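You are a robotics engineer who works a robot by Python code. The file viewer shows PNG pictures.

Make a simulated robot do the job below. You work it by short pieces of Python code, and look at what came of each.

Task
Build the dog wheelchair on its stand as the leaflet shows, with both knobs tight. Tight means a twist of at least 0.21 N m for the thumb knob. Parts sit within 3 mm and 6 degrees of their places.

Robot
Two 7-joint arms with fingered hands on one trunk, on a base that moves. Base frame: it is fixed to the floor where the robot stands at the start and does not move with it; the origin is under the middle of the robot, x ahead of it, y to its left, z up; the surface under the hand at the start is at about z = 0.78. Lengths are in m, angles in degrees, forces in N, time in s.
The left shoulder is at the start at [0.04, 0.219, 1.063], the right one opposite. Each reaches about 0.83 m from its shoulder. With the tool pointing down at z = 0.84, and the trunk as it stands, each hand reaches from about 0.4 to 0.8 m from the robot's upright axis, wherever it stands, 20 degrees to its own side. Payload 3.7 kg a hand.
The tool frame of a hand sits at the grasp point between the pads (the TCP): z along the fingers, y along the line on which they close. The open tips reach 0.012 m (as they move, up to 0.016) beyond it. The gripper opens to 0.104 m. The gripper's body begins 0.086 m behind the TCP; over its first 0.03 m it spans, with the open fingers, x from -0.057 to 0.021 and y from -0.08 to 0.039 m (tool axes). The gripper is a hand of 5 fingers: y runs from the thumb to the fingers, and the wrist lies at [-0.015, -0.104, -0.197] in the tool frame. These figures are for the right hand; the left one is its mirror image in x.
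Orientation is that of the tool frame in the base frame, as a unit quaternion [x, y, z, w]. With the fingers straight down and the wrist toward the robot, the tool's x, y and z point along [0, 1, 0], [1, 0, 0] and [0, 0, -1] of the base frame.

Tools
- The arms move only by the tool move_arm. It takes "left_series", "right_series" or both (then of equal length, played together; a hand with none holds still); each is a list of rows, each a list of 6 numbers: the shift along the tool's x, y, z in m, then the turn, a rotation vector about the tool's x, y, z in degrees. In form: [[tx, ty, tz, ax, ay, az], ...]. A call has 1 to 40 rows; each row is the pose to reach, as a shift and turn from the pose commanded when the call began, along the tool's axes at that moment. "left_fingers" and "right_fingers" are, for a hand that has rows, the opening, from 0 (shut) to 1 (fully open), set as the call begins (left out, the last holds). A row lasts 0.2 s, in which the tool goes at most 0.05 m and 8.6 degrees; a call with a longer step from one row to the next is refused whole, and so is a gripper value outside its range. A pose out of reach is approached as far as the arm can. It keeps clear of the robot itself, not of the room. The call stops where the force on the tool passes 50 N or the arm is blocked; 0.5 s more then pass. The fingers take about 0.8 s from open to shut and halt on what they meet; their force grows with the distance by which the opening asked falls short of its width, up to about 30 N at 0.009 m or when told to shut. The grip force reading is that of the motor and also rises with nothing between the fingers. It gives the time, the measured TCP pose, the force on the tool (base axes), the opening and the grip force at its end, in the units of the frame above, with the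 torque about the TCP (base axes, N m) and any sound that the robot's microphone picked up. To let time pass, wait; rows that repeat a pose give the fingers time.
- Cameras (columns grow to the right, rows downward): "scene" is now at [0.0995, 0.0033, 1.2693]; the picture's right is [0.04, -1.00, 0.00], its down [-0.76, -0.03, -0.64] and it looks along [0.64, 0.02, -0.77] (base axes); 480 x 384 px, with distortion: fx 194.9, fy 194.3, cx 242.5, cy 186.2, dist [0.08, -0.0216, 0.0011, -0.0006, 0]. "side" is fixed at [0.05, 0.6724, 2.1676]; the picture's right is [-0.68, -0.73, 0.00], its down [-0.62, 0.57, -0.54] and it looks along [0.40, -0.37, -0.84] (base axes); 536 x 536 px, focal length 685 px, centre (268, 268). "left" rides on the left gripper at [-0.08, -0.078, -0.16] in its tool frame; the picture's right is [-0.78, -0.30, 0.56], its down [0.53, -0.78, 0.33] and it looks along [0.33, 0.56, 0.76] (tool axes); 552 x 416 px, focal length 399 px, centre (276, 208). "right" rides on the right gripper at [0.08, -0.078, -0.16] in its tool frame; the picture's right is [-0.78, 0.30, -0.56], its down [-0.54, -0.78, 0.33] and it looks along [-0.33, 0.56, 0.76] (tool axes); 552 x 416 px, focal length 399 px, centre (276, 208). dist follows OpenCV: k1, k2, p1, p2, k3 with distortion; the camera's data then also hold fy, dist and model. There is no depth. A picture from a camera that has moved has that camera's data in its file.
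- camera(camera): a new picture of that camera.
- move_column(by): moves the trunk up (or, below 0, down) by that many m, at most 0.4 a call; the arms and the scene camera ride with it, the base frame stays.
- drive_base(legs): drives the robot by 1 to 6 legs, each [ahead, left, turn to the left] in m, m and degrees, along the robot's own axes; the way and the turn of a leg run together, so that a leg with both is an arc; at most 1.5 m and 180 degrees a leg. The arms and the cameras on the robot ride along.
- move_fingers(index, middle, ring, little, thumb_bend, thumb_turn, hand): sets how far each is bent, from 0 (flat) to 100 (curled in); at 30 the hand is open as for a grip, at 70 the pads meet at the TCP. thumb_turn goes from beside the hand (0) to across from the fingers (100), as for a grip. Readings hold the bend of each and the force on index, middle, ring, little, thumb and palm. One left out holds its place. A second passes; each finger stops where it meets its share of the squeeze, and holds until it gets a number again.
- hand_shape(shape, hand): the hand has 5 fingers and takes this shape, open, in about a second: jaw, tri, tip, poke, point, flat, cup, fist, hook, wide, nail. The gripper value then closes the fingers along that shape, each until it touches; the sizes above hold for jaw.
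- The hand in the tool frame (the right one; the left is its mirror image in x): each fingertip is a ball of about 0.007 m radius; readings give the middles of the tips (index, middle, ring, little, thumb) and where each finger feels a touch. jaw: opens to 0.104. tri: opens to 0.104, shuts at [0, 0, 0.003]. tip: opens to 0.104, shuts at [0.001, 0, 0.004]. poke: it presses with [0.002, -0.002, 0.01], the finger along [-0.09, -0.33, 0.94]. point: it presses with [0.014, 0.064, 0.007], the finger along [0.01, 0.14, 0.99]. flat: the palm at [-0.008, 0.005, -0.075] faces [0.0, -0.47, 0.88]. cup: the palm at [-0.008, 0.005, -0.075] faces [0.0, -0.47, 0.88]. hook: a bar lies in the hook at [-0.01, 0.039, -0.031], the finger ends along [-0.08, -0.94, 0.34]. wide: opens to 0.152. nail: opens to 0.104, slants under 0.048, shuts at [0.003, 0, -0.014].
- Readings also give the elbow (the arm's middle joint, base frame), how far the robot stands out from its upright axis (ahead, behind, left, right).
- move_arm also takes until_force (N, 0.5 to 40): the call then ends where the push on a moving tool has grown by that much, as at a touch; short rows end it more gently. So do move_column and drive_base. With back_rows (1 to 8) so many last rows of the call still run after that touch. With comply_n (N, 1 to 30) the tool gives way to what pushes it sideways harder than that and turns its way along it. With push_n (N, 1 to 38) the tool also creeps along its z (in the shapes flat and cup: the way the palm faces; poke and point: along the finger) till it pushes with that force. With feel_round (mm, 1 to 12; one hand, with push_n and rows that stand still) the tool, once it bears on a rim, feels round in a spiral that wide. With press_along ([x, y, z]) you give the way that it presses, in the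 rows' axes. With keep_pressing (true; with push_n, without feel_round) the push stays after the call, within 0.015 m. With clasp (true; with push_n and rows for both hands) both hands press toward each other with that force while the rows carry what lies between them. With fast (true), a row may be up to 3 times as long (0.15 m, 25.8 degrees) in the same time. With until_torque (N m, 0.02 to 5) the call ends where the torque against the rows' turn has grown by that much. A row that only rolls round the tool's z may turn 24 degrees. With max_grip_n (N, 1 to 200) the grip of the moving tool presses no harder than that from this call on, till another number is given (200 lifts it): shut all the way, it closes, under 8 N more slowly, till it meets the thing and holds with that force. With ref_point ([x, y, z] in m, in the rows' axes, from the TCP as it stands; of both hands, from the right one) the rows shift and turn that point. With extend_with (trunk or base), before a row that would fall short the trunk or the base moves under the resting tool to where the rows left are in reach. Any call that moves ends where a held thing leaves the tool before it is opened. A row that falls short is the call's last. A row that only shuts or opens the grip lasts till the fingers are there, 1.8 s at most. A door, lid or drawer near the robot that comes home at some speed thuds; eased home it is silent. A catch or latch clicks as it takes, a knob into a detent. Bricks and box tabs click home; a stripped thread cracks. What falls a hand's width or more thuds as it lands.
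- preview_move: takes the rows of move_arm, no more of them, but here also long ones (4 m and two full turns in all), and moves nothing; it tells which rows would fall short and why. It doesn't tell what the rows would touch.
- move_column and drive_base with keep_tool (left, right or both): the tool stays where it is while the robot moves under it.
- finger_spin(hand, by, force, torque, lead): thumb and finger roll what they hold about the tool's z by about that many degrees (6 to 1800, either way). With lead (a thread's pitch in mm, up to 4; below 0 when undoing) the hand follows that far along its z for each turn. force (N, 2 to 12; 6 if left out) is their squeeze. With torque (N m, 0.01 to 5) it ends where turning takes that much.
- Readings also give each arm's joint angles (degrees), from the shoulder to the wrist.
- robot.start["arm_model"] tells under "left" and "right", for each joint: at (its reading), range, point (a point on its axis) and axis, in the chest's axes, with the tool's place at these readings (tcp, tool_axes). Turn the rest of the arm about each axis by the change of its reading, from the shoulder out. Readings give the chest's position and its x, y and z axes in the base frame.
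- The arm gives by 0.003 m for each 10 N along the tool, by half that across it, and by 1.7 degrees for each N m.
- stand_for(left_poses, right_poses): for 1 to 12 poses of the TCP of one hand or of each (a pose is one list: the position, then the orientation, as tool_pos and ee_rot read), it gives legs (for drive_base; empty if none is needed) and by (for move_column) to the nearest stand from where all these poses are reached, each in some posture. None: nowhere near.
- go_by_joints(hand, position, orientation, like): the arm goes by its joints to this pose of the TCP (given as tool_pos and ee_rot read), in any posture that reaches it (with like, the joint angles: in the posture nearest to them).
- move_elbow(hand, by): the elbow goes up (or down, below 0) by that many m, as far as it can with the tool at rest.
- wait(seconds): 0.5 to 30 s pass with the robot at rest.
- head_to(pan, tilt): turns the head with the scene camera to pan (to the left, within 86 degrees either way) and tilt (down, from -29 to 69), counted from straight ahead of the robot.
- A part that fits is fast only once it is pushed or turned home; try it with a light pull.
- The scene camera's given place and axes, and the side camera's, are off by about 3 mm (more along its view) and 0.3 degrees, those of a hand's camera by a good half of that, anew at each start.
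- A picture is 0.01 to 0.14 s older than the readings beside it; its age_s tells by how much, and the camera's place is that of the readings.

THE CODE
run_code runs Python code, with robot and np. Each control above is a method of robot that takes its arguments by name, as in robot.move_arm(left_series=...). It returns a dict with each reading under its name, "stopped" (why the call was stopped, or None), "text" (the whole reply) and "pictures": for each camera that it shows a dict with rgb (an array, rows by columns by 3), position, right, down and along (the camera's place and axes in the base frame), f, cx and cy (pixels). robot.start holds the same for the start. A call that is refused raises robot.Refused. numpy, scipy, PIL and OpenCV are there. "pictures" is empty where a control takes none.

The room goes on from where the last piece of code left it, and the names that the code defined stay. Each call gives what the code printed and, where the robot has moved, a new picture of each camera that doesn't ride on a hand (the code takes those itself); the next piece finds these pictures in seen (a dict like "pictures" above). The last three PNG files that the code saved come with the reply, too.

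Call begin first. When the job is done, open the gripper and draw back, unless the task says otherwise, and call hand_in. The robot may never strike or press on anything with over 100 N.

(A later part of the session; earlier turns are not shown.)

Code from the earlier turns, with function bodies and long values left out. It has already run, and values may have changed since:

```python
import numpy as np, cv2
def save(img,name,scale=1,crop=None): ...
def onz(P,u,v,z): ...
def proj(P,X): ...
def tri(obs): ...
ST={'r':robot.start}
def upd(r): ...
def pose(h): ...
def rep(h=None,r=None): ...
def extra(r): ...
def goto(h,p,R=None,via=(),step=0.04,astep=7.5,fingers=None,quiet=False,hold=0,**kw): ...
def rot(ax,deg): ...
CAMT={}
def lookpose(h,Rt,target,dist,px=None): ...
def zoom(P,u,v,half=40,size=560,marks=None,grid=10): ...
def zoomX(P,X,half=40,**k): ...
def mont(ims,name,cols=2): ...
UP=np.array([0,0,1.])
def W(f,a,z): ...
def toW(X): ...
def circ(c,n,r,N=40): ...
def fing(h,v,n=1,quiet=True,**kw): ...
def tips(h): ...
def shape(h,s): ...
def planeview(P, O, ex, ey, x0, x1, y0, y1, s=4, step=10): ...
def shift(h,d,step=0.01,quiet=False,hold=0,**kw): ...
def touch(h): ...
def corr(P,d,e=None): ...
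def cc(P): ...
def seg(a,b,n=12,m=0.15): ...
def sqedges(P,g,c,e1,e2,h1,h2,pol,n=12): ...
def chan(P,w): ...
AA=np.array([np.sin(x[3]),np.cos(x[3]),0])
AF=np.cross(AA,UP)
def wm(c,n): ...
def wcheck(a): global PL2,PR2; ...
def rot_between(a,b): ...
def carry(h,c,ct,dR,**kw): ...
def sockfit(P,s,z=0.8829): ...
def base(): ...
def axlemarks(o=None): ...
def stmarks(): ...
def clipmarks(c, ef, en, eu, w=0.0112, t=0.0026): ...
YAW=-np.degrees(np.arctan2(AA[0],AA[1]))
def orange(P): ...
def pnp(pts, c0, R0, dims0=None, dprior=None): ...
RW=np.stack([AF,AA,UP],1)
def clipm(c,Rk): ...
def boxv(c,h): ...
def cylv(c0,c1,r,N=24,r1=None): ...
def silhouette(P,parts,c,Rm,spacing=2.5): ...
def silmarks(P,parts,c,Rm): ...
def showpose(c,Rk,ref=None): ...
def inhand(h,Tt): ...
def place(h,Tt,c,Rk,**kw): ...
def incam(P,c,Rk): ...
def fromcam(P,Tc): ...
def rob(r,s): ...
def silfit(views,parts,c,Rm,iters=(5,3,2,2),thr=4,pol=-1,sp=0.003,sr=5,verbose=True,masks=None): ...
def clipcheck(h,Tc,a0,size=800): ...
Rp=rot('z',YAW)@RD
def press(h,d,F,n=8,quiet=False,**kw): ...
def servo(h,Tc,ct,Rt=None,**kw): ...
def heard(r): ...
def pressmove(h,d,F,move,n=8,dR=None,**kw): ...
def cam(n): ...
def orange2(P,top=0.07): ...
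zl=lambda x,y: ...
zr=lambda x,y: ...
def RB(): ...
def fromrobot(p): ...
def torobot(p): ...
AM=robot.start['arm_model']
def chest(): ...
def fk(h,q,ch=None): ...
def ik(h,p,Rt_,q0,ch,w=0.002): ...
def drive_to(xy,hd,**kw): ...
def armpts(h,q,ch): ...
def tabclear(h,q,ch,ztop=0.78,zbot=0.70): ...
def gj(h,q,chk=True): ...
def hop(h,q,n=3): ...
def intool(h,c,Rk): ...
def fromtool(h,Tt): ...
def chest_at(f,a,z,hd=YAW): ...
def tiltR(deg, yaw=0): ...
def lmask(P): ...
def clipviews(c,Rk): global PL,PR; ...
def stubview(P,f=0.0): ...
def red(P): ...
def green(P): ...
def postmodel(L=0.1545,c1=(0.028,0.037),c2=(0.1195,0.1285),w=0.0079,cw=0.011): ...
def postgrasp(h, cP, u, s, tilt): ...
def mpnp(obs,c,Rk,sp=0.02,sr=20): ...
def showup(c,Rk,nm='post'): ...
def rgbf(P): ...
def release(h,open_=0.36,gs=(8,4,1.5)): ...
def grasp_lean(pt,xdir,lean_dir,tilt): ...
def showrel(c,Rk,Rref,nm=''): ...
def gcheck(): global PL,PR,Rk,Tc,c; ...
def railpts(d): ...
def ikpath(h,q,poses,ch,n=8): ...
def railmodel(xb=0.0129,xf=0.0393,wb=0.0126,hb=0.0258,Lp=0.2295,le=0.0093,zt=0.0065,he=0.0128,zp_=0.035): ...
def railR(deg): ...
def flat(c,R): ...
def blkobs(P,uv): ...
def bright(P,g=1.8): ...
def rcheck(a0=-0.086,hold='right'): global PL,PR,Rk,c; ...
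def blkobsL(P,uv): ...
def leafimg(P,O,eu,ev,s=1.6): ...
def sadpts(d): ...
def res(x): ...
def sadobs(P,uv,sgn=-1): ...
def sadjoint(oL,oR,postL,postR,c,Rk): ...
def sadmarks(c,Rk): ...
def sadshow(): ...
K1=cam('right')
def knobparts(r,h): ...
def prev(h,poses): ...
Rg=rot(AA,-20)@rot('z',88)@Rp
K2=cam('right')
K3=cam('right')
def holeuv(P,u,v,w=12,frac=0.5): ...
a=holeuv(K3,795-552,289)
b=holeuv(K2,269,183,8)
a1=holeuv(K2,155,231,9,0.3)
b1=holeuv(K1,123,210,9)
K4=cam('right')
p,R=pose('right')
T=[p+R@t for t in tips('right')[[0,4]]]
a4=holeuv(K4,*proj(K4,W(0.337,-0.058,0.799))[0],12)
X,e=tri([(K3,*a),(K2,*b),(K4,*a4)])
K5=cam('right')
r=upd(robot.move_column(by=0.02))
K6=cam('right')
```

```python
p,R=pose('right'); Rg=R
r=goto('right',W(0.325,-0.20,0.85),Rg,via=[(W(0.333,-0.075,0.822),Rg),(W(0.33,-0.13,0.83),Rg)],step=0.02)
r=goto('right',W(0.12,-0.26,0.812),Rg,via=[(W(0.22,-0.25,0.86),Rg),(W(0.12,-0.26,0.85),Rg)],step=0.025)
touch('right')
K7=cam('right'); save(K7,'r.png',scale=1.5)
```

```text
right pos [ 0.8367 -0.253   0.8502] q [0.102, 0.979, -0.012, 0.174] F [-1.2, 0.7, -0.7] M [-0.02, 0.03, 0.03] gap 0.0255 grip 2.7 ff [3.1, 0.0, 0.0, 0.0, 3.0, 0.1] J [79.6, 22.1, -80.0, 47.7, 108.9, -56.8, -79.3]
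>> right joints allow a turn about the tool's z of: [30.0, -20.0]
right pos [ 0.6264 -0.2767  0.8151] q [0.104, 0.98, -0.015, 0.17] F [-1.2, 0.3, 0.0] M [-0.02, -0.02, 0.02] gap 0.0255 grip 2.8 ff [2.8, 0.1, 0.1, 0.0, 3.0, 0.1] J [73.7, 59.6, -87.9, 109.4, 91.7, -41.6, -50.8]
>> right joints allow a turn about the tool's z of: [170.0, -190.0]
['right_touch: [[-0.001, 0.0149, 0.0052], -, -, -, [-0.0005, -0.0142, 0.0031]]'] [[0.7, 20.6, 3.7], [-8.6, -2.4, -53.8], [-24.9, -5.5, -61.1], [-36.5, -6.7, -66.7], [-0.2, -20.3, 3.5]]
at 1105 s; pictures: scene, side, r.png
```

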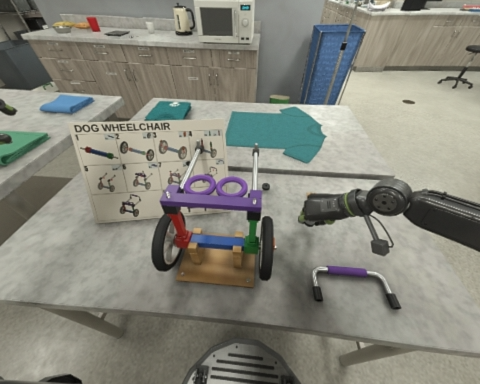

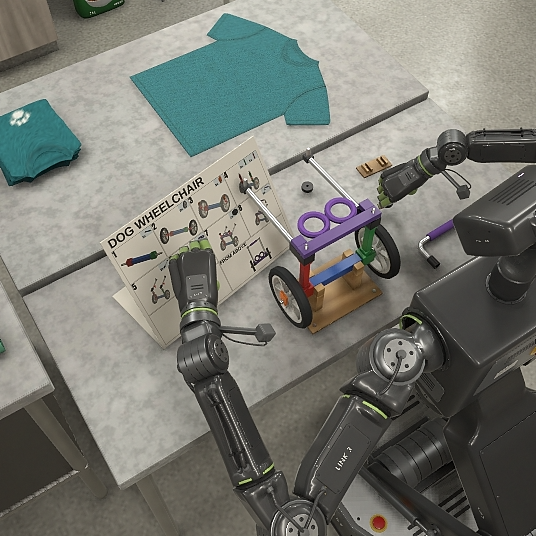

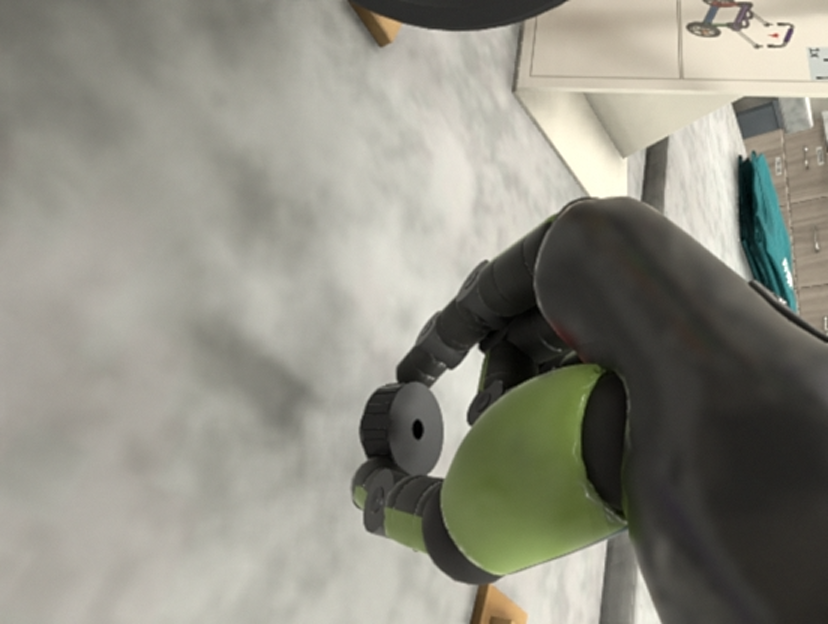

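```python
r=shift('right',-UP*0.016,step=0.008)
r=shift('right',-UP*0.007,step=0.002,until_force=2); print(toW(pose('right')[0])); touch('right')
K8=cam('right')
r=fing('right',0.42,n=3); print(heard(r))
K9=cam('right')
r=shift('right',UP*0.04,step=0.01,quiet=True)
K10=cam('right')
mont([zoom(K8,265,290,70),zoom(K9,265,290,70),zoom(K10,225,290,70)],'z.png',3)
```

```text
right pos [ 0.624  -0.2759  0.7983] q [0.103, 0.98, -0.014, 0.169] F [-1.2, 0.2, -0.2] M [0.0, -0.01, 0.01] gap 0.0255 grip 2.9 ff [2.8, 0.1, 0.1, 0.0, 3.1, 0.1] J [71.6, 59.3, -88.5, 108.5, 90.7, -39.7, -51.7]
>> right joints allow a turn about the tool's z of: [170.0, -190.0]
right pos [ 0.6249 -0.2753  0.7942] q [0.104, 0.98, -0.014, 0.17] F [-0.4, -0.3, 0.3] M [0.0, 0.01, 0.0] gap 0.0279 grip 4.0 ff [3.6, 0.1, 0.0, 0.0, 3.6, 0.0] J [71.2, 59.0, -88.5, 108.2, 90.4, -39.3, -51.9]
STOPPED stopped in row 4 (right hand): the force on the tool changed by as much as was asked; the commanded pose now lies on the row's line, as far along as the tool got
>> right joints allow a turn about the tool's z of: [140.0, -190.0] | stopped in row 4 (right hand): the force on the tool changed by as much as was asked; the commanded pose now lies on the row's line, as far along as the tool got
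[ 0.1194 -0.2584  0.7942]
['right_touch: [[-0.001, 0.0149, 0.0032], -, -, -, [-0.0009, -0.0151, 0.0031]]'] [[-0.3, 19.5, 3.0], [-7.7, -3.2, -55.2], [-25.3, -4.3, -61.7], [-37.3, -6.7, -67.6], [0.1, -21.2, 2.9]]
[]
at 1110 s; pictures: scene, side, z.png
```

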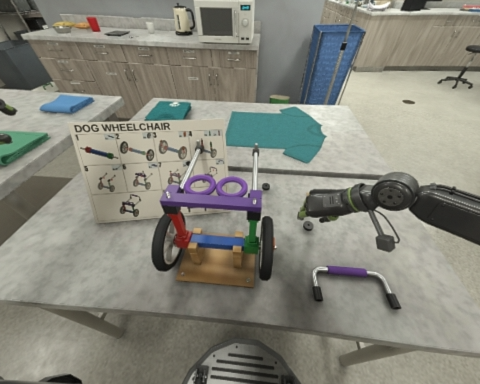

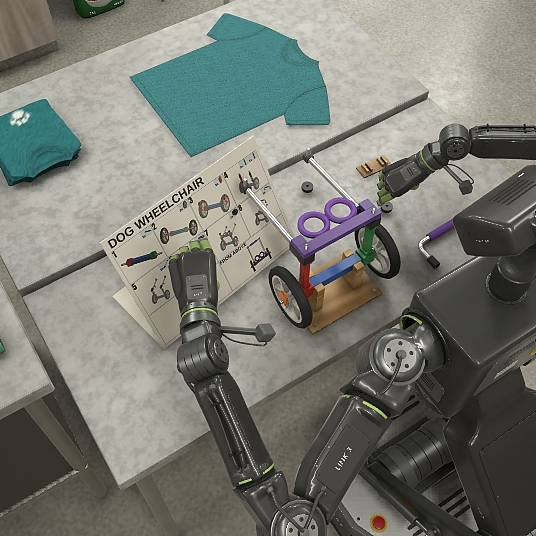

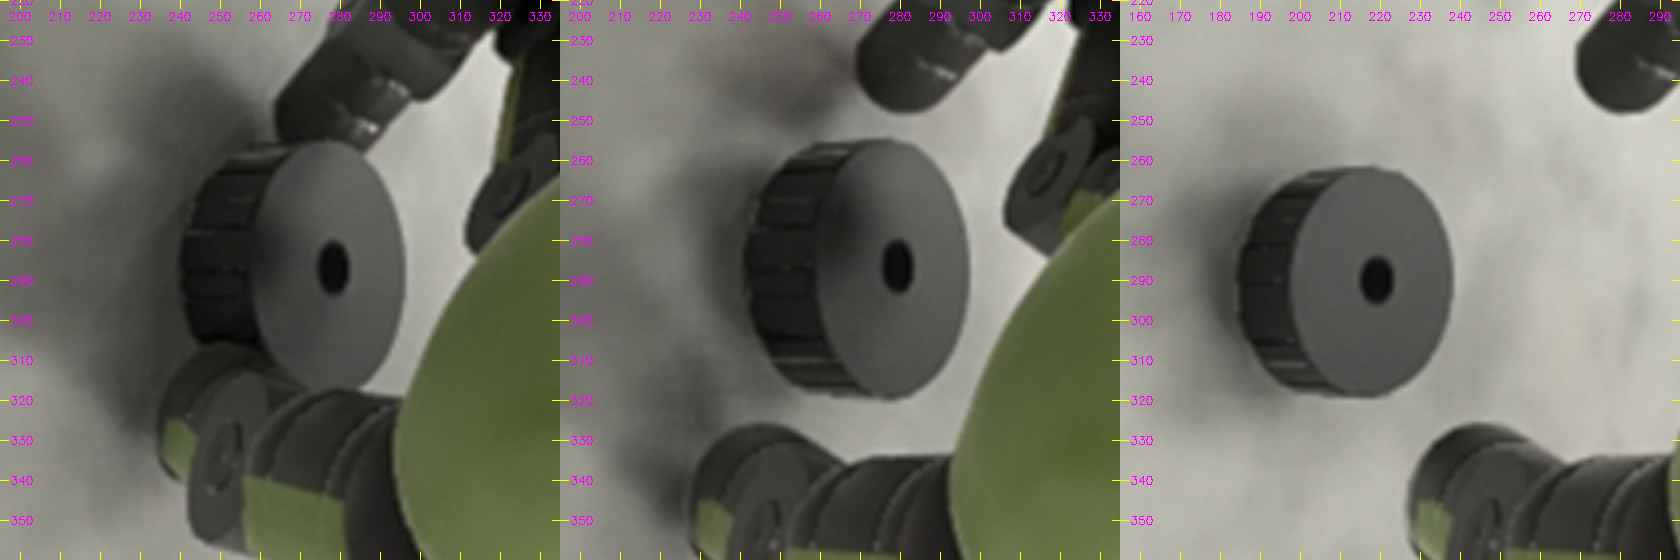

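```python
kb=onz(K10,*holeuv(K10,219,290,10),0.798); print(toW(kb))
r=shift('right',UP*0.04,step=0.02,quiet=True)
shape('right','tri'); fing('right',0.45,n=2,max_grip_n=200); touch('right')
for yw in (60,70,75):
    Rg=rot('z',yw)@Rp
    g=W(0.284,-0.128,0.795)
    print(yw,prev('right',[(W(0.25,-0.22,0.88),Rg),(g+UP*0.035,Rg),(g,Rg)])[:200])
    print('  cam',toW(g+Rg@[0.08,-0.078,-0.16]).round(3),'wrist',toW(g+Rg@[-0.015,-0.104,-0.197]).round(3))
    print(ikpath('right',np.array(ST['r']['right_joint angles']),[(W(0.25,-0.22,0.88),Rg),(g,Rg)],chest()))
```

```text
[ 0.1207 -0.2624  0.798 ]
[] [[7.9, 30.1, 4.8], [-8.6, 29.5, 4.2], [-25.6, -6.6, -55.4], [-36.0, -8.3, -61.6], [-0.1, -31.1, 3.4]]
60 every row is in reach
right fingertips at the last pose, as now bent (base frame): [[0.824, -0.149, 0.791], [0.837, -0.16, 0.791], [0.825, -0.199, 0.85], [0.833, -0.206, 0.857], [0.79, -0.201, 0.792]]
  cam [ 0.176 -0.156  0.955] wrist [ 0.245 -0.226  0.992]
[([83.0, 35.0, -83.0, 72.0, 100.0, -57.0, -28.0], np.float64(0.0), [-0.04, -0.48, 1.07]), ([77.0, 16.0, -85.0, 51.0, 98.0, -50.0, -33.0], np.float64(0.0), [-0.0, -0.38, 1.03])]
70 every row is in reach
right fingertips at the last pose, as now bent (base frame): [[0.819, -0.147, 0.791], [0.833, -0.156, 0.791], [0.828, -0.196, 0.85], [0.837, -0.202, 0.857], [0.795, -0.204, 0.792
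  cam [ 0.182 -0.174  0.955] wrist [ 0.263 -0.231  0.992]
[([83.0, 32.0, -82.0, 65.0, 107.0, -63.0, -43.0], np.float64(0.0), [-0.03, -0.46, 1.07]), ([76.0, 12.0, -83.0, 41.0, 106.0, -56.0, -50.0], np.float64(0.0), [0.0, -0.36, 1.03])]
75 every row is in reach
right fingertips at the last pose, as now bent (base frame): [[0.816, -0.147, 0.791], [0.831, -0.154, 0.791], [0.83, -0.194, 0.85], [0.839, -0.2, 0.857], [0.797, -0.205, 0.792]]
  cam [ 0.187 -0.183  0.955] wrist [ 0.272 -0.232  0.992]
[([83.0, 31.0, -81.0, 62.0, 110.0, -66.0, -50.0], np.float64(0.0), [-0.02, -0.46, 1.07]), ([77.0, 9.0, -82.0, 35.0, 109.0, -60.0, -59.0], np.float64(0.0), [0.0, -0.34, 1.03])]
at 1113 s; pictures: scene, side
```

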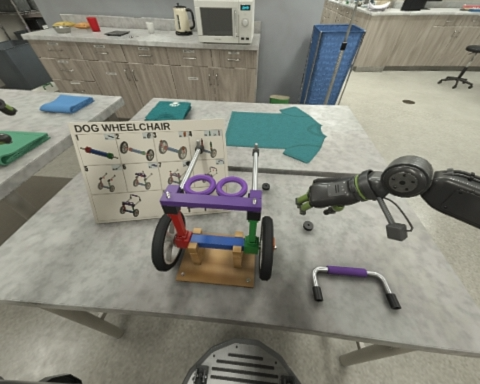

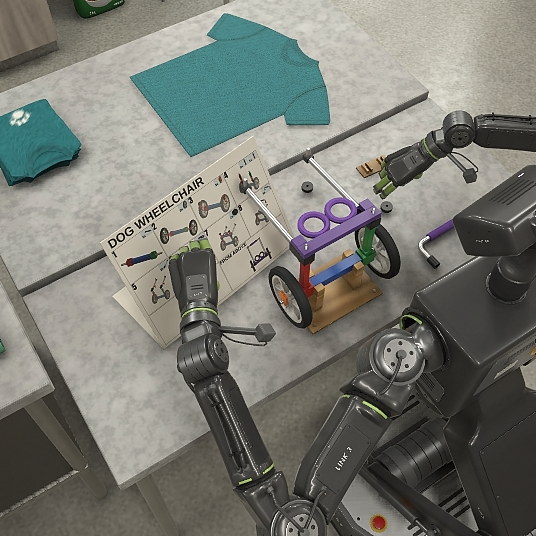

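```python
Rg=rot('z',70)@Rp
r=goto('right',W(0.284,-0.128,0.818),Rg,via=[(W(0.25,-0.22,0.86),Rg),(W(0.275,-0.165,0.825),Rg)],step=0.02)
print(toW(pose('right')[0]))
K2b=cam('right'); p,R=pose('right'); T=[p+R@t for t in tips('right')[[0,1,4]]]
uv=holeuv(K2b,*proj(K2b,W(0.284,-0.128,0.798))[0],12,0.4); print(uv,toW(onz(K2b,*uv,0.798)))
X,e=tri([(K2,*a1),(K1,*b1),(K2b,*uv)]); print(toW(X),e)
mont([zoom(K2b,255,280,90,marks=T+[circ(onz(K2b,*uv,0.798),UP,0.015)])],'z.png',1)
```

```text
right pos [ 0.8095 -0.1772  0.8168] q [0.259, 0.966, -0.002, 0.003] F [-0.9, -0.9, -0.5] M [0.0, 0.01, -0.02] gap 0.0464 grip 0.0 ff [0.0, 0.0, 0.0, 0.0, 0.0, 0.0] J [78.1, 14.3, -82.1, 46.0, 104.1, -57.6, -47.0]
>> right joints allow a turn about the tool's z of: [130.0, -10.0]
[ 0.2838 -0.1293  0.8168]
(np.float64(250.75), np.float64(284.57954545454544)) [ 0.2836 -0.127   0.798 ]
[ 0.2849 -0.1266  0.7959] [0.0005 0.0005 0.0001]
at 1117 s; pictures: scene, side, z.png
```

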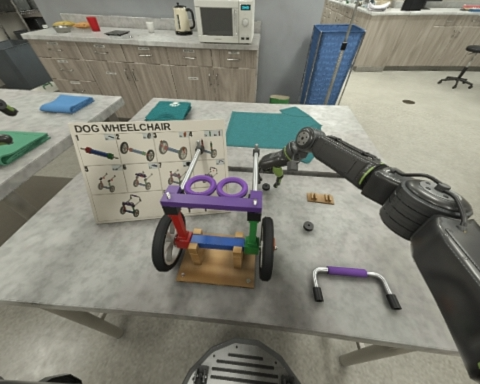

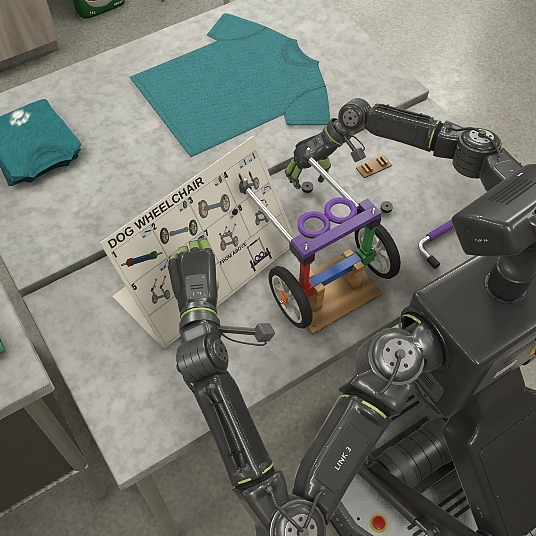

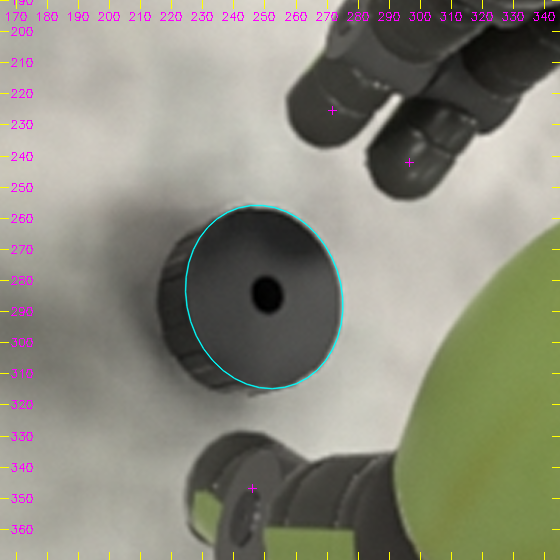

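```python
r=goto('right',W(0.2843,-0.1272,0.7955),Rg,step=0.005,until_force=3); print(toW(pose('right')[0]))
Ka=cam('right')
r=fing('right',0,n=2,max_grip_n=10,quiet=False); touch('right')
Kb=cam('right')
r=shift('right',UP*0.025,step=0.008); touch('right')
Kc=cam('right')
mont([zoom(Ka,265,285,70),zoom(Kb,265,285,70),zoom(Kc,265,285,70)],'z.png',3)
```

```text
right pos [ 0.8106 -0.1743  0.7952] q [0.259, 0.966, 0.0, -0.002] F [-0.7, 0.3, 0.1] M [-0.01, 0.01, 0.01] gap 0.0464 grip 0.1 ff [0.0, 0.1, 0.0, 0.1, 0.0, 0.0] J [77.5, 12.8, -84.7, 42.7, 107.7, -56.0, -49.9]
>> right joints allow a turn about the tool's z of: [130.0, -10.0]
[ 0.2843 -0.1262  0.7952]
right pos [ 0.8107 -0.1743  0.7957] q [0.259, 0.966, 0.0, -0.002] F [0.6, -0.8, 0.1] M [0.0, -0.02, 0.0] gap 0.0198 grip 7.7 ff [2.9, 4.5, 0.0, 0.0, 7.2, 0.0] J [77.5, 12.8, -84.6, 42.7, 107.7, -56.0, -49.9]
>> right joints allow a turn about the tool's z of: [130.0, -10.0]
['right_touch: [[0.0065, 0.0122, 0.0037], [-0.0063, 0.0136, 0.006], -, -, [-0.0001, -0.0152, 0.0019]]'] [[7.6, 17.7, 3.8], [-9.0, 17.0, 5.4], [-24.9, -8.1, -58.4], [-35.8, -8.3, -65.5], [-0.1, -21.4, 3.4]]
right pos [ 0.811  -0.1745  0.8204] q [0.259, 0.966, 0.0, -0.002] F [-0.5, -0.9, 0.1] M [-0.02, -0.03, -0.01] gap 0.0225 grip 9.4 ff [4.2, 5.2, 0.0, 0.0, 8.8, 0.0] J [79.6, 13.8, -84.0, 44.9, 107.1, -57.8, -47.5]
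>> right joints allow a turn about the tool's z of: [130.0, -10.0]
['right_touch: [[0.0077, 0.0124, 0.0038], [-0.0062, 0.0137, 0.0033], -, -, [0.0001, -0.016, 0.0034]]'] [[9.8, 15.3, 3.6], [-9.3, 17.0, 3.7], [-25.2, -4.5, -65.1], [-36.9, -6.6, -70.9], [-0.1, -21.4, 3.4]]
at 1122 s; pictures: scene, side, z.png
```

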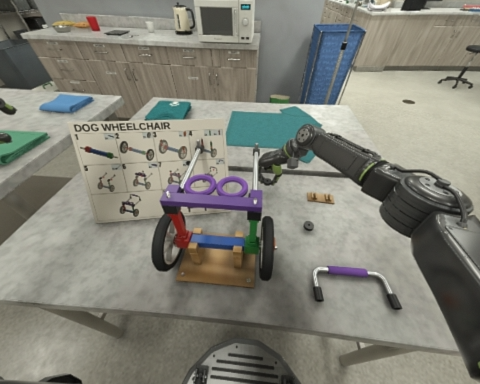

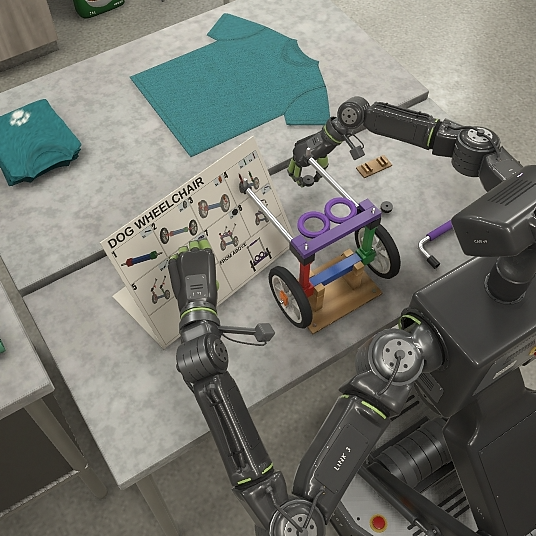

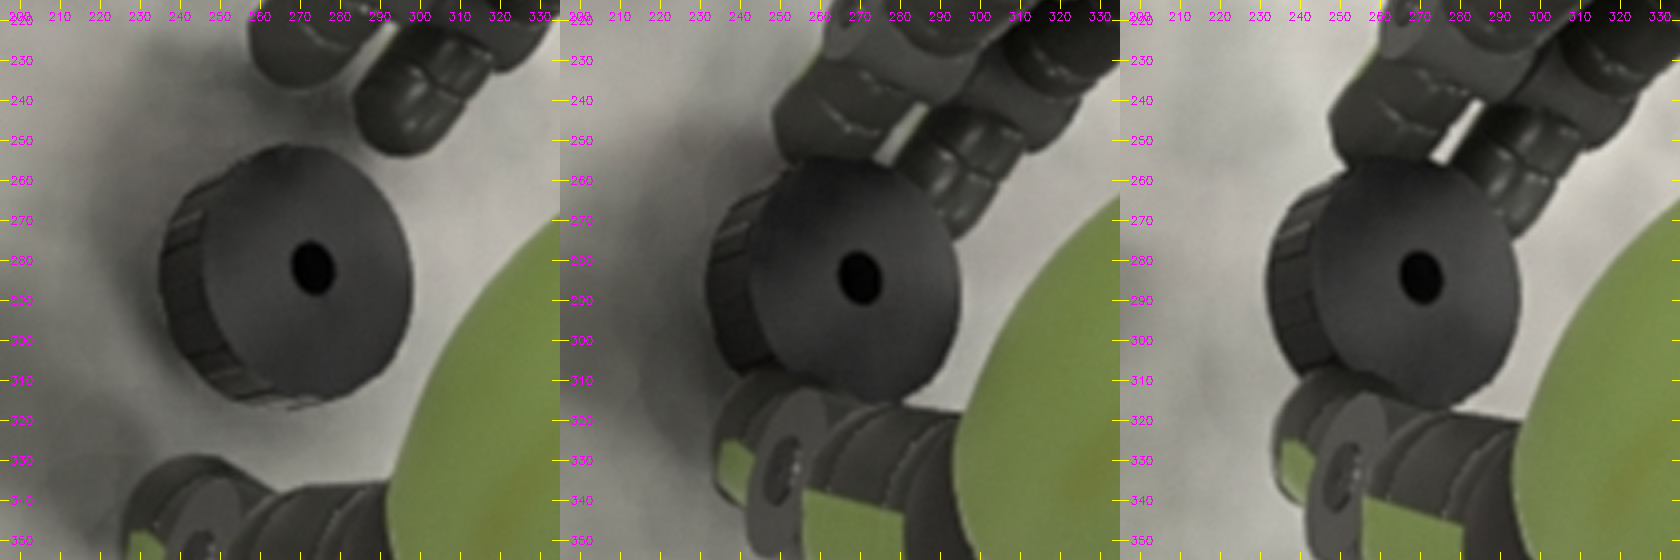

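```python
r=goto('right',W(0.20,-0.27,0.95),Rg,via=[(W(0.275,-0.17,0.83),Rg),(W(0.25,-0.24,0.87),Rg)],step=0.025)
r=upd(robot.move_column(by=0.10)); extra(r)
r=goto('right',W(0.17,-0.26,1.09),rot('z',50)@Rp,step=0.025)
drive_to(W(-0.51,-0.03,0)[:2],YAW)
rep(); print(toW(pose('right')[0]),toW(pose('left')[0]),chest()[0]); touch('right')
```

```text
right pos [ 0.7008 -0.3015  0.9518] q [0.264, 0.965, 0.0, 0.0] F [0.1, -0.2, -0.8] M [-0.02, -0.01, 0.02] gap 0.0215 grip 8.7 ff [4.3, 5.1, 0.2, 0.0, 8.9, 0.1] J [91.6, 46.5, -82.8, 81.9, 111.0, -67.7, -36.5]
>> right joints allow a turn about the tool's z of: [210.0, -70.0]
right pos [ 0.6767 -0.2876  1.0908] q [0.422, 0.907, 0.002, 0.001] F [0.2, 0.3, -0.6] M [0.01, 0.0, 0.0] gap 0.0213 grip 9.8 ff [4.3, 5.6, 0.1, 0.1, 9.7, 0.0] J [97.2, 52.1, -83.7, 98.1, 98.1, -63.9, -3.3]
>> right joints allow a turn about the tool's z of: [190.0, -110.0]
base [0.0472, 0.0668, -10.3] [-0.5096 -0.0236  0.    ] [0.58, 0.317, 0.572, 0.526] None
left pos [0.4733 0.3842 1.2578] q [0.805, 0.416, 0.193, 0.377] F [0.3, 0.0, -0.1] M [0.0, -0.01, -0.02] gap 0.0269 grip 0.1 ff [0.0, 0.1, 0.0, 0.0, 0.0, 0.0] J [106.1, 118.2, -76.6, 122.8, 133.8, -35.4, -30.4]
right pos [ 0.5228 -0.2006  1.0902] q [0.426, 0.905, 0.002, 0.0] F [-0.9, 0.3, 0.7] M [0.01, -0.01, 0.0] gap 0.0214 grip 10.1 ff [5.1, 5.6, 0.0, 0.1, 9.6, 0.0] J [97.2, 52.1, -83.6, 98.0, 98.2, -64.0, -3.5]
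[ 0.0057 -0.2029  1.0902] [-0.1462  0.364   1.2578] [0.0468 0.0624 1.2014]
['right_touch: [[0.0067, 0.0112, 0.0039], [-0.006, 0.0136, 0.0038], -, -, [-0.0002, -0.0154, 0.0025]]'] [[7.7, 15.8, 4.1], [-9.3, 17.0, 3.7], [-25.0, -4.0, -64.7], [-36.9, -6.6, -70.9], [1.0, -21.1, 2.5]]
at 1130 s; pictures: scene, side
```

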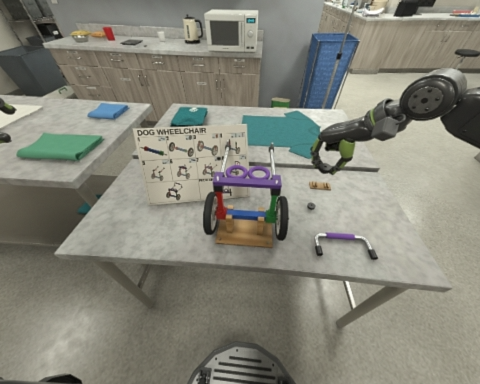

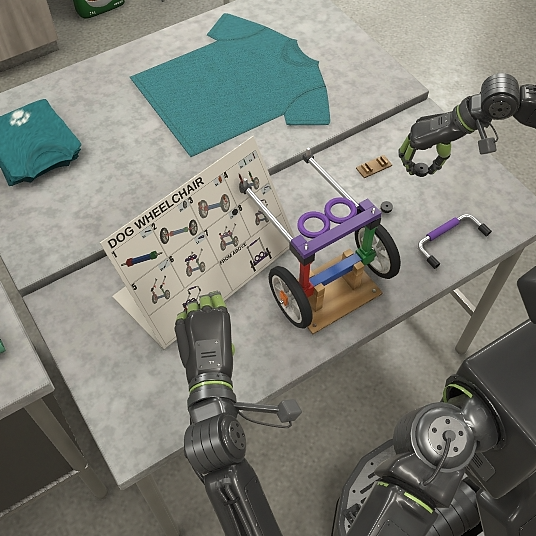

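```python
SG=W(0.004,-0.0875,1.035); SR=W(0.004,0.0825,1.035)
Rk=rot('z',45)@Rp
RL=tiltR(46,-80); pL=lookpose('left',RL,SG+UP*0.015,0.26,(410,200)); print(toW(pL), toW(pL+RL@CAMT['left'][0]), toW(pL+RL@[0.015,-0.104,-0.197]))
print(prev('left',[(pL+UP*0.06+AA*0.08,RL),(pL,RL)])[:300])
print(prev('right',[(SG+UP*0.05,Rk),(SG+UP*0.015,rot('z',110)@Rp),(SG+UP*0.015,rot('z',50)@Rp),(SG+UP*0.015,rot('z',-10)@Rp)])[:300])
print(ikpath('right',np.array(ST['r']['right_joint angles']),[(SG+UP*0.05,Rk),(SG+UP*0.015,rot('z',110)@Rp),(SG+UP*0.015,rot('z',50)@Rp),(SG+UP*0.015,rot('z',-10)@Rp)],chest()))
print(ikpath('left',np.array(ST['r']['left_joint angles']),[(pL,RL)],chest()))
```

```text
[0.0532 0.001  1.0725] [-0.0544  0.1536  1.1278] [0.0309 0.2143 1.1345]
every row is in reach
left fingertips at the last pose, as now bent (base frame): [[0.605, -0.025, 1.086], [0.614, 0.029, 1.103], [0.63, 0.037, 1.107], [0.642, 0.043, 1.111], [0.605, 0.006, 1.056]]
every row is in reach
right fingertips at the last pose, as now bent (base frame): [[0.559, -0.084, 1.046], [0.554, -0.1, 1.046], [0.529, -0.108, 1.115], [0.523, -0.119, 1.121], [0.522, -0.078, 1.047]]
[([99.0, 36.0, -87.0, 99.0, 86.0, -62.0, 20.0], np.float64(0.0), [-0.21, -0.42, 1.24]), ([87.0, 23.0, -76.0, 66.0, 117.0, -86.0, -66.0], np.float64(0.0), [-0.17, -0.36, 1.19]), ([92.0, 37.0, -85.0, 99.0, 85.0, -60.0, 13.0], np.float64(0.0), [-0.21, -0.42, 1.21]), ([97.0, 25.0, -90.0, 104.0, 60.0, -90.0, 88.0], np.float64(0.0), [-0.18, -0.37, 1.24])]
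[([78.0, 39.0, -82.0, 76.0, 163.0, -43.0, -86.0], np.float64(0.0), [-0.22, 0.37, 1.15])]
at 1130 s; pictures: scene, side
```

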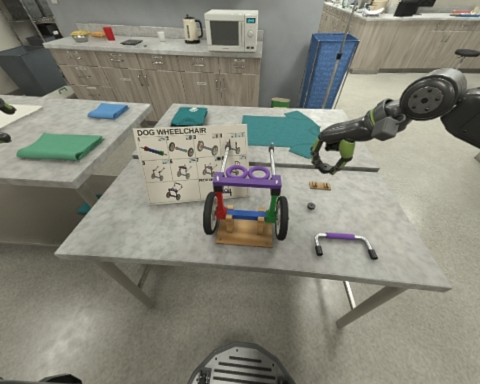

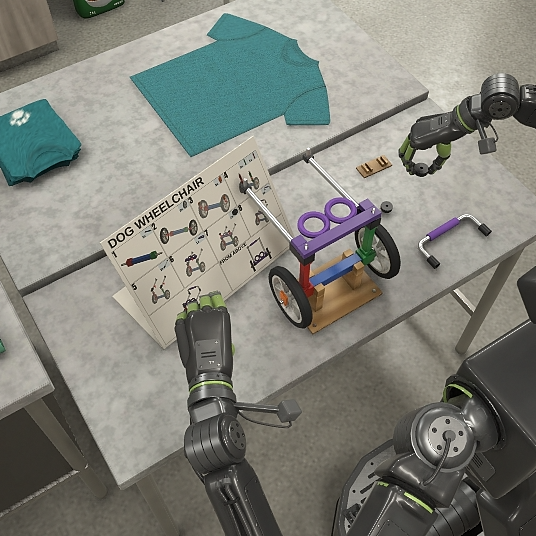

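```python
RL=tiltR(54,-72); pL=W(0.045,0.04,1.072); print(toW(pL+RL@CAMT['left'][0]))
r=goto('right',SG+UP*0.04,Rk,via=[(SG+UP*0.06-AA*0.03,Rk)],step=0.02)
r=goto('left',pL,RL,via=[(pL+UP*0.07+AA*0.10-AF*0.05,RL)],step=0.03,fingers=0.1)
PL=cam('left'); PR=cam('right'); mont([PL['rgb'],PR['rgb']],'r.png')
p,R=pose('right')
mont([zoomX(PL,SG+UP*0.015,50,marks=[SG,p]),zoomX(PR,SG+UP*0.015,70,marks=[SG,p])],'z.png')
```

```text
[-0.0847  0.1819  1.1033]
right pos [ 0.5416 -0.0884  1.0756] q [0.461, 0.888, -0.002, 0.002] F [0.4, 0.0, -0.5] M [0.0, 0.0, 0.01] gap 0.0214 grip 10.2 ff [5.1, 5.6, 0.0, 0.0, 9.6, 0.1] J [97.5, 37.1, -86.9, 99.9, 84.9, -61.4, 20.3]
>> right joints allow a turn about the tool's z of: [170.0, -110.0]
left pos [0.532  0.2398 1.1884] q [0.873, 0.21, 0.1, 0.429] F [-0.3, -0.4, -0.7] M [0.0, -0.01, -0.02] gap 0.0094 grip 0.0 ff [0.0, 0.0, 0.0, 0.0, 0.1, 0.0] J [151.4, 94.6, -143.4, 114.6, 163.8, -32.0, -71.8]
>> left hand out of reach, approached as far as the arm can: row 7 (row 7: joint 3, 5 at its end (1 is at the shoulder); short by 0.03 m and 5.0 degrees) | left joints allow a turn about the tool's z of: [0.0, -10.0]
at 1134 s; pictures: scene, side, r.png, z.png
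```

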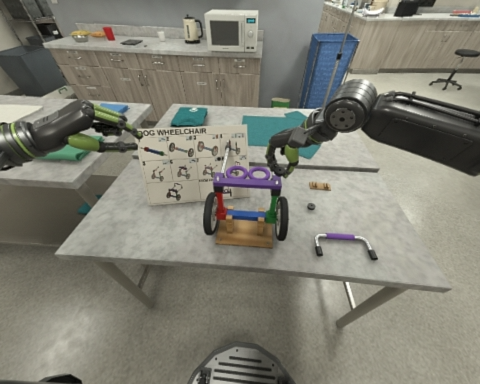

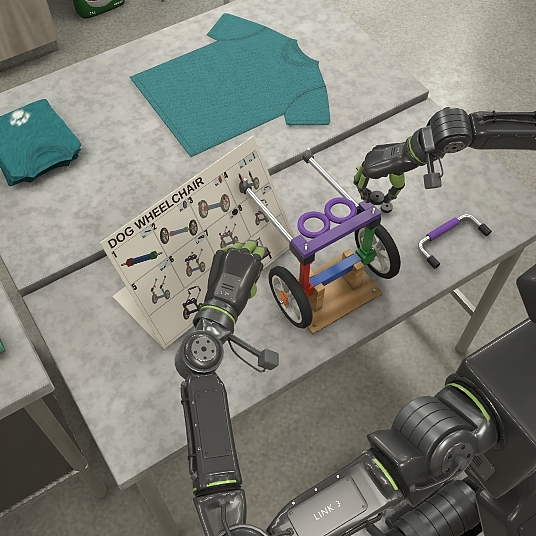

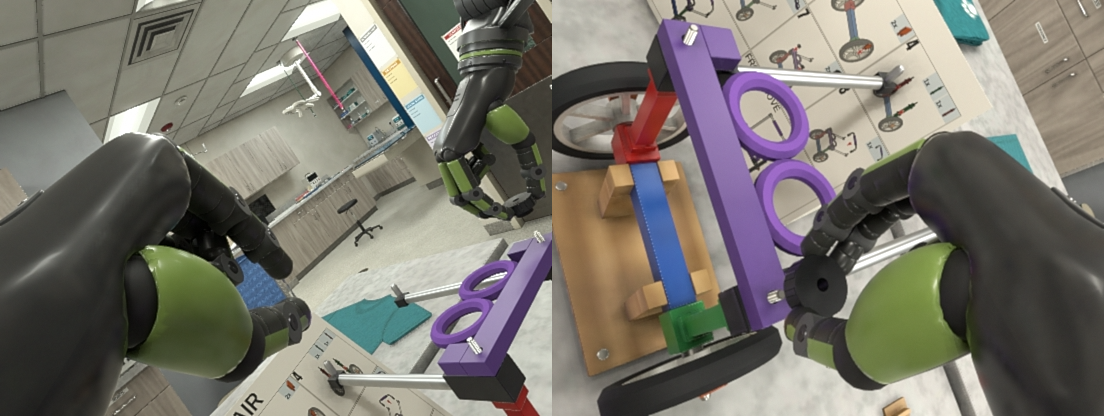

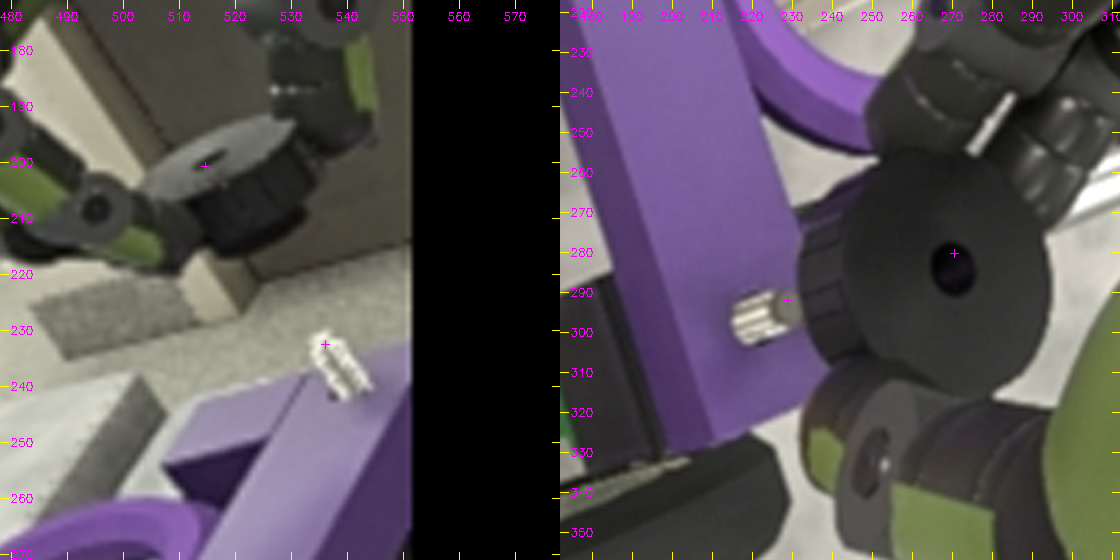

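```python
print(AM['left']['range'])
ch=chest(); rng=np.random.default_rng(0)
def iksols(h,p,R,ch,n=14):
    lo,hi=np.array(AM[h]['range']).T; out=[]
    for i in range(n):
        q0=np.array([90,45,-85,90,90,-45,0.])+rng.normal(0,1,7)*[35,30,35,25,45,30,45]
        q,e=ik(h,p,R,q0,ch,w=0.0005)
        if e<0.1: out.append((round(float(np.minimum(q-lo,hi-q).min())),q.round().tolist(),toW(fk(h,q,ch)[2][3]).round(2).tolist()))
    return sorted(out,reverse=True)
for tl,yw in ((54,-72),(50,-60),(50,-45),(46,-72)):
    RL=tiltR(tl,yw); pL=lookpose('left',RL,SG+UP*0.015,0.29,(410,200)); print(tl,yw,toW(pL).round(3),toW(pL+RL@CAMT['left'][0]).round(3))
    for s in iksols('left',pL,RL,ch)[:4]: print('   ',s)
```

```text
[[-66.0, 170.0], [-23.0, 147.0], [-147.0, 147.0], [2.0, 144.0], [-164.0, 164.0], [-115.0, 115.0], [-172.0, 172.0]]
54 -72 [0.029 0.037 1.066] [-0.101  0.179  1.097]
    (51, [36.0, 28.0, -20.0, 90.0, 111.0, -56.0, -60.0], [-0.28, 0.33, 0.99])
    (46, [35.0, 23.0, -14.0, 90.0, 104.0, -61.0, -58.0], [-0.28, 0.31, 0.97])
    (44, [40.0, 34.0, -29.0, 90.0, 120.0, -49.0, -64.0], [-0.28, 0.36, 1.01])
    (40, [88.0, 50.0, -107.0, 90.0, 28.0, 36.0, 56.0], [-0.25, 0.42, 1.19])
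50 -60 [0.003 0.038 1.074] [-0.152  0.148  1.117]
    (35, [93.0, 57.0, -110.0, 109.0, 57.0, 15.0, 27.0], [-0.28, 0.45, 1.21])
    (35, [90.0, 57.0, -105.0, 109.0, 52.0, 14.0, 32.0], [-0.28, 0.45, 1.2])
    (35, [89.0, 57.0, -105.0, 109.0, 51.0, 14.0, 32.0], [-0.28, 0.45, 1.2])
    (35, [54.0, 55.0, -59.0, 109.0, 123.0, -15.0, -52.0], [-0.3, 0.44, 1.09])
50 -45 [-0.029  0.034  1.074] [-0.207  0.099  1.117]
    (17, [104.0, 56.0, -125.0, 127.0, 136.0, 32.0, -48.0], [-0.28, 0.44, 1.24])
    (17, [94.0, 59.0, -113.0, 127.0, 143.0, 28.0, -59.0], [-0.29, 0.45, 1.21])
    (17, [64.0, 61.0, -78.0, 127.0, -11.0, -21.0, 85.0], [-0.31, 0.46, 1.13])
    (17, [52.0, 59.0, -63.0, 127.0, 6.0, -20.0, 64.0], [-0.32, 0.45, 1.1])
46 -72 [0.03  0.034 1.081] [-0.098  0.17   1.137]
    (52, [46.0, 34.0, -31.0, 92.0, 109.0, -53.0, -50.0], [-0.26, 0.36, 1.03])
    (52, [46.0, 34.0, -31.0, 92.0, 109.0, -53.0, -50.0], [-0.26, 0.36, 1.03])
    (51, [48.0, 37.0, -35.0, 92.0, 113.0, -50.0, -52.0], [-0.26, 0.37, 1.04])
    (47, [40.0, 24.0, -16.0, 92.0, 96.0, -65.0, -47.0], [-0.26, 0.31, 0.99])
at 1134 s; pictures: none, as the robot has not moved
```

```python
p,R=pose('left'); print(toW(p),toW(ST['r']['left_elbow']))
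r=goto('left',W(-0.03,0.20,1.17),tiltR(40,-55),step=0.03)
r=upd(robot.move_elbow(hand='left',by=-0.25)); rep('left'); extra(r); print(toW(r['left_elbow']))
```

```text
[-0.0629  0.2322  1.1884] [-0.4599  0.5059  1.182 ]
left pos [0.5569 0.2028 1.17  ] q [0.918, 0.202, 0.072, 0.333] F [-0.8, 0.1, -0.1] M [-0.04, 0.0, 0.0] gap 0.0094 grip 0.0 ff [0.0, 0.0, 0.0, 0.0, 0.0, 0.0] J [135.0, 79.0, -130.2, 109.9, 159.4, -30.3, -63.4]
>> left joints allow a turn about the tool's z of: [160.0, -10.0]
left pos [0.5571 0.2027 1.17  ] q [0.918, 0.203, 0.072, 0.333] F [0.1, -0.2, 0.6] M [-0.02, -0.02, 0.0] gap 0.0094 grip 0.1 ff [0.0, 0.0, 0.0, 0.1, 0.0, 0.1] J [36.5, 62.6, -9.0, 109.9, 110.9, -54.9, -28.0]
>> left hand out of reach, approached as far as the arm can: row 1
[-0.365   0.47    1.0908]
at 1139 s; pictures: scene, side
```

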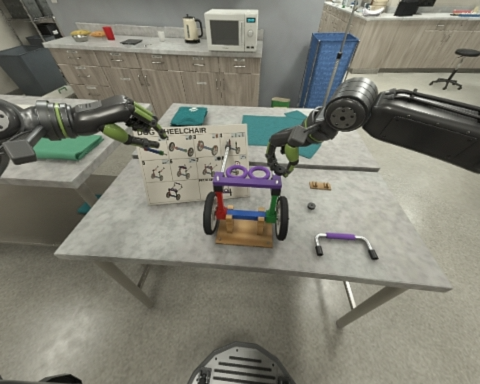

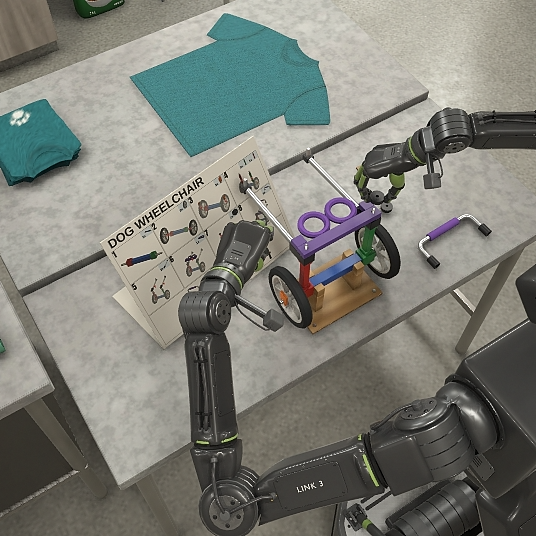

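```python
RL=tiltR(54,-72); pL=W(0.035,0.035,1.072)
r=goto('left',pL,RL,via=[(pL+UP*0.04+AA*0.05,RL)],step=0.025)
r=shift('right',-UP*0.01,quiet=True)
PL=cam('left'); PR=cam('right'); mont([PL['rgb'],PR['rgb']],'r.png')
p,R=pose('right')
def gam(a,g=0.6): return (255*(a/255.)**g).astype(np.uint8)
mont([gam(zoomX(PL,SG+UP*0.012,45,marks=[SG,p])),gam(zoomX(PR,SG+UP*0.015,70,marks=[SG,p]))],'z.png')
```

```text
left pos [0.5946 0.025  1.073 ] q [0.889, 0.059, 0.032, 0.452] F [-0.8, -0.8, -0.5] M [-0.01, 0.01, 0.01] gap 0.0094 grip 0.0 ff [0.0, 0.0, 0.0, 0.0, 0.0, 0.1] J [38.8, 27.8, -21.3, 89.3, 110.6, -55.4, -58.5]
>> left joints allow a turn about the tool's z of: [130.0, -30.0]
at 1142 s; pictures: scene, side, r.png, z.png
```

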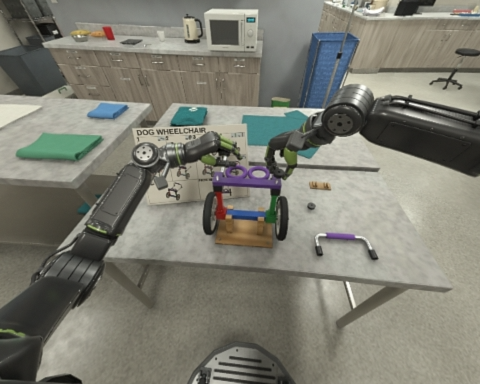

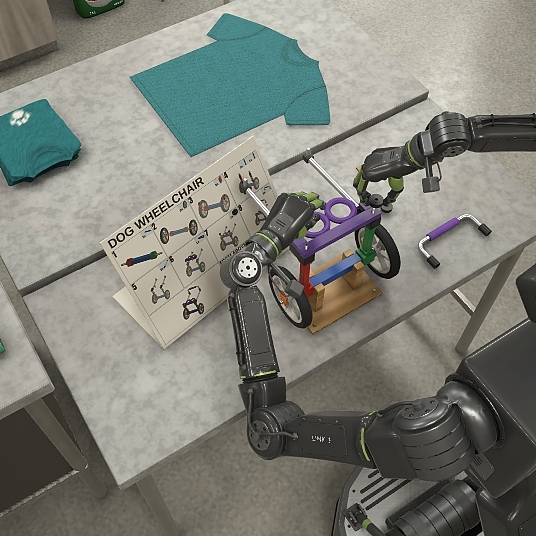

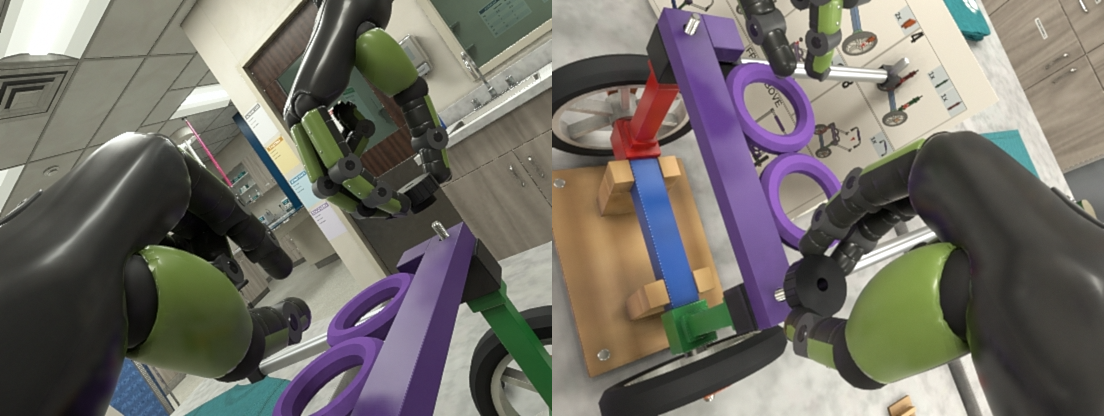

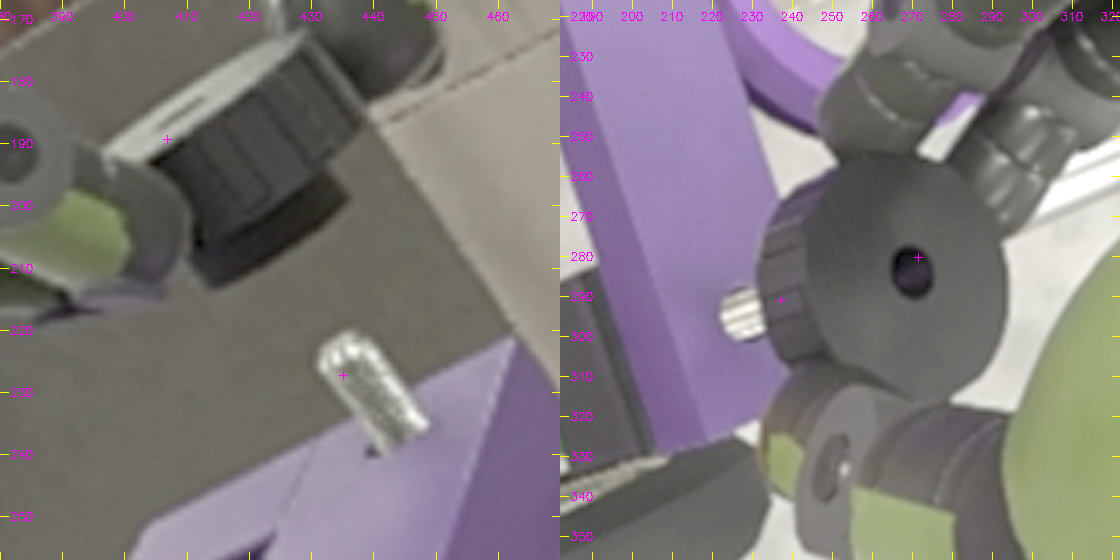

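```python
def sideview(P,O,x0=-30,x1=30,y0=-45,y1=20,s=10,g=1.8):
    d=O-np.array(P['position']); d[2]=0; d/=np.linalg.norm(d); ex=np.cross(d,UP)
    return planeview(bright(P,g),O,ex,-UP,x0,x1,y0,y1,s=s,step=5),ex,d
im,exL,dL=sideview(PL,SG); print(exL@RW,dL@RW)
KN=[cylv([0,0,-0.012],[0,0,0],0.015,32),cylv([0,0,-0.018],[0,0,-0.012],0.0095,24)]
save(im,'z.png',scale=1.5)
```

```text
[-0.9357 -0.3529  0.    ] [ 0.3529 -0.9357  0.    ]
at 1142 s; pictures: z.png
```

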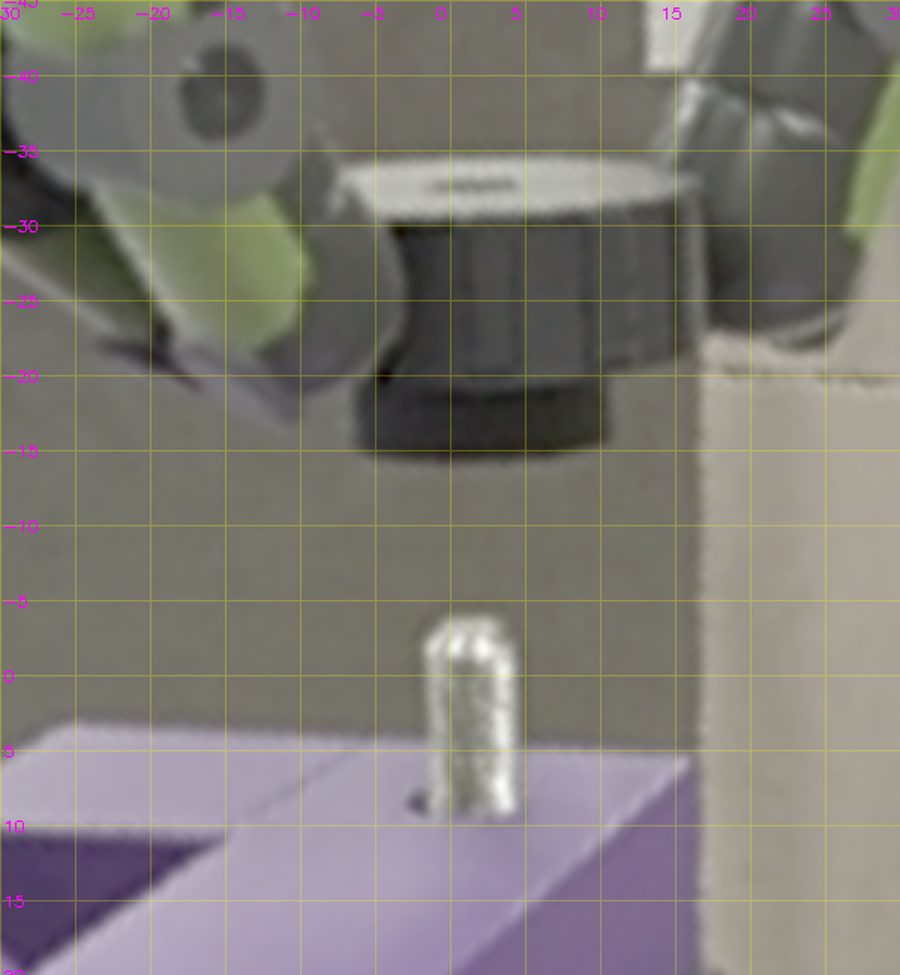

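```python
im,exR,dR_=sideview(PR,SG,y0=-50,y1=25); print(exR@RW,dR_@RW)
save(im,'z.png',scale=1.4)
```

```text
[-0.0193 -0.9998  0.    ] [ 0.9998 -0.0193  0.    ]
at 1142 s; pictures: z.png
```

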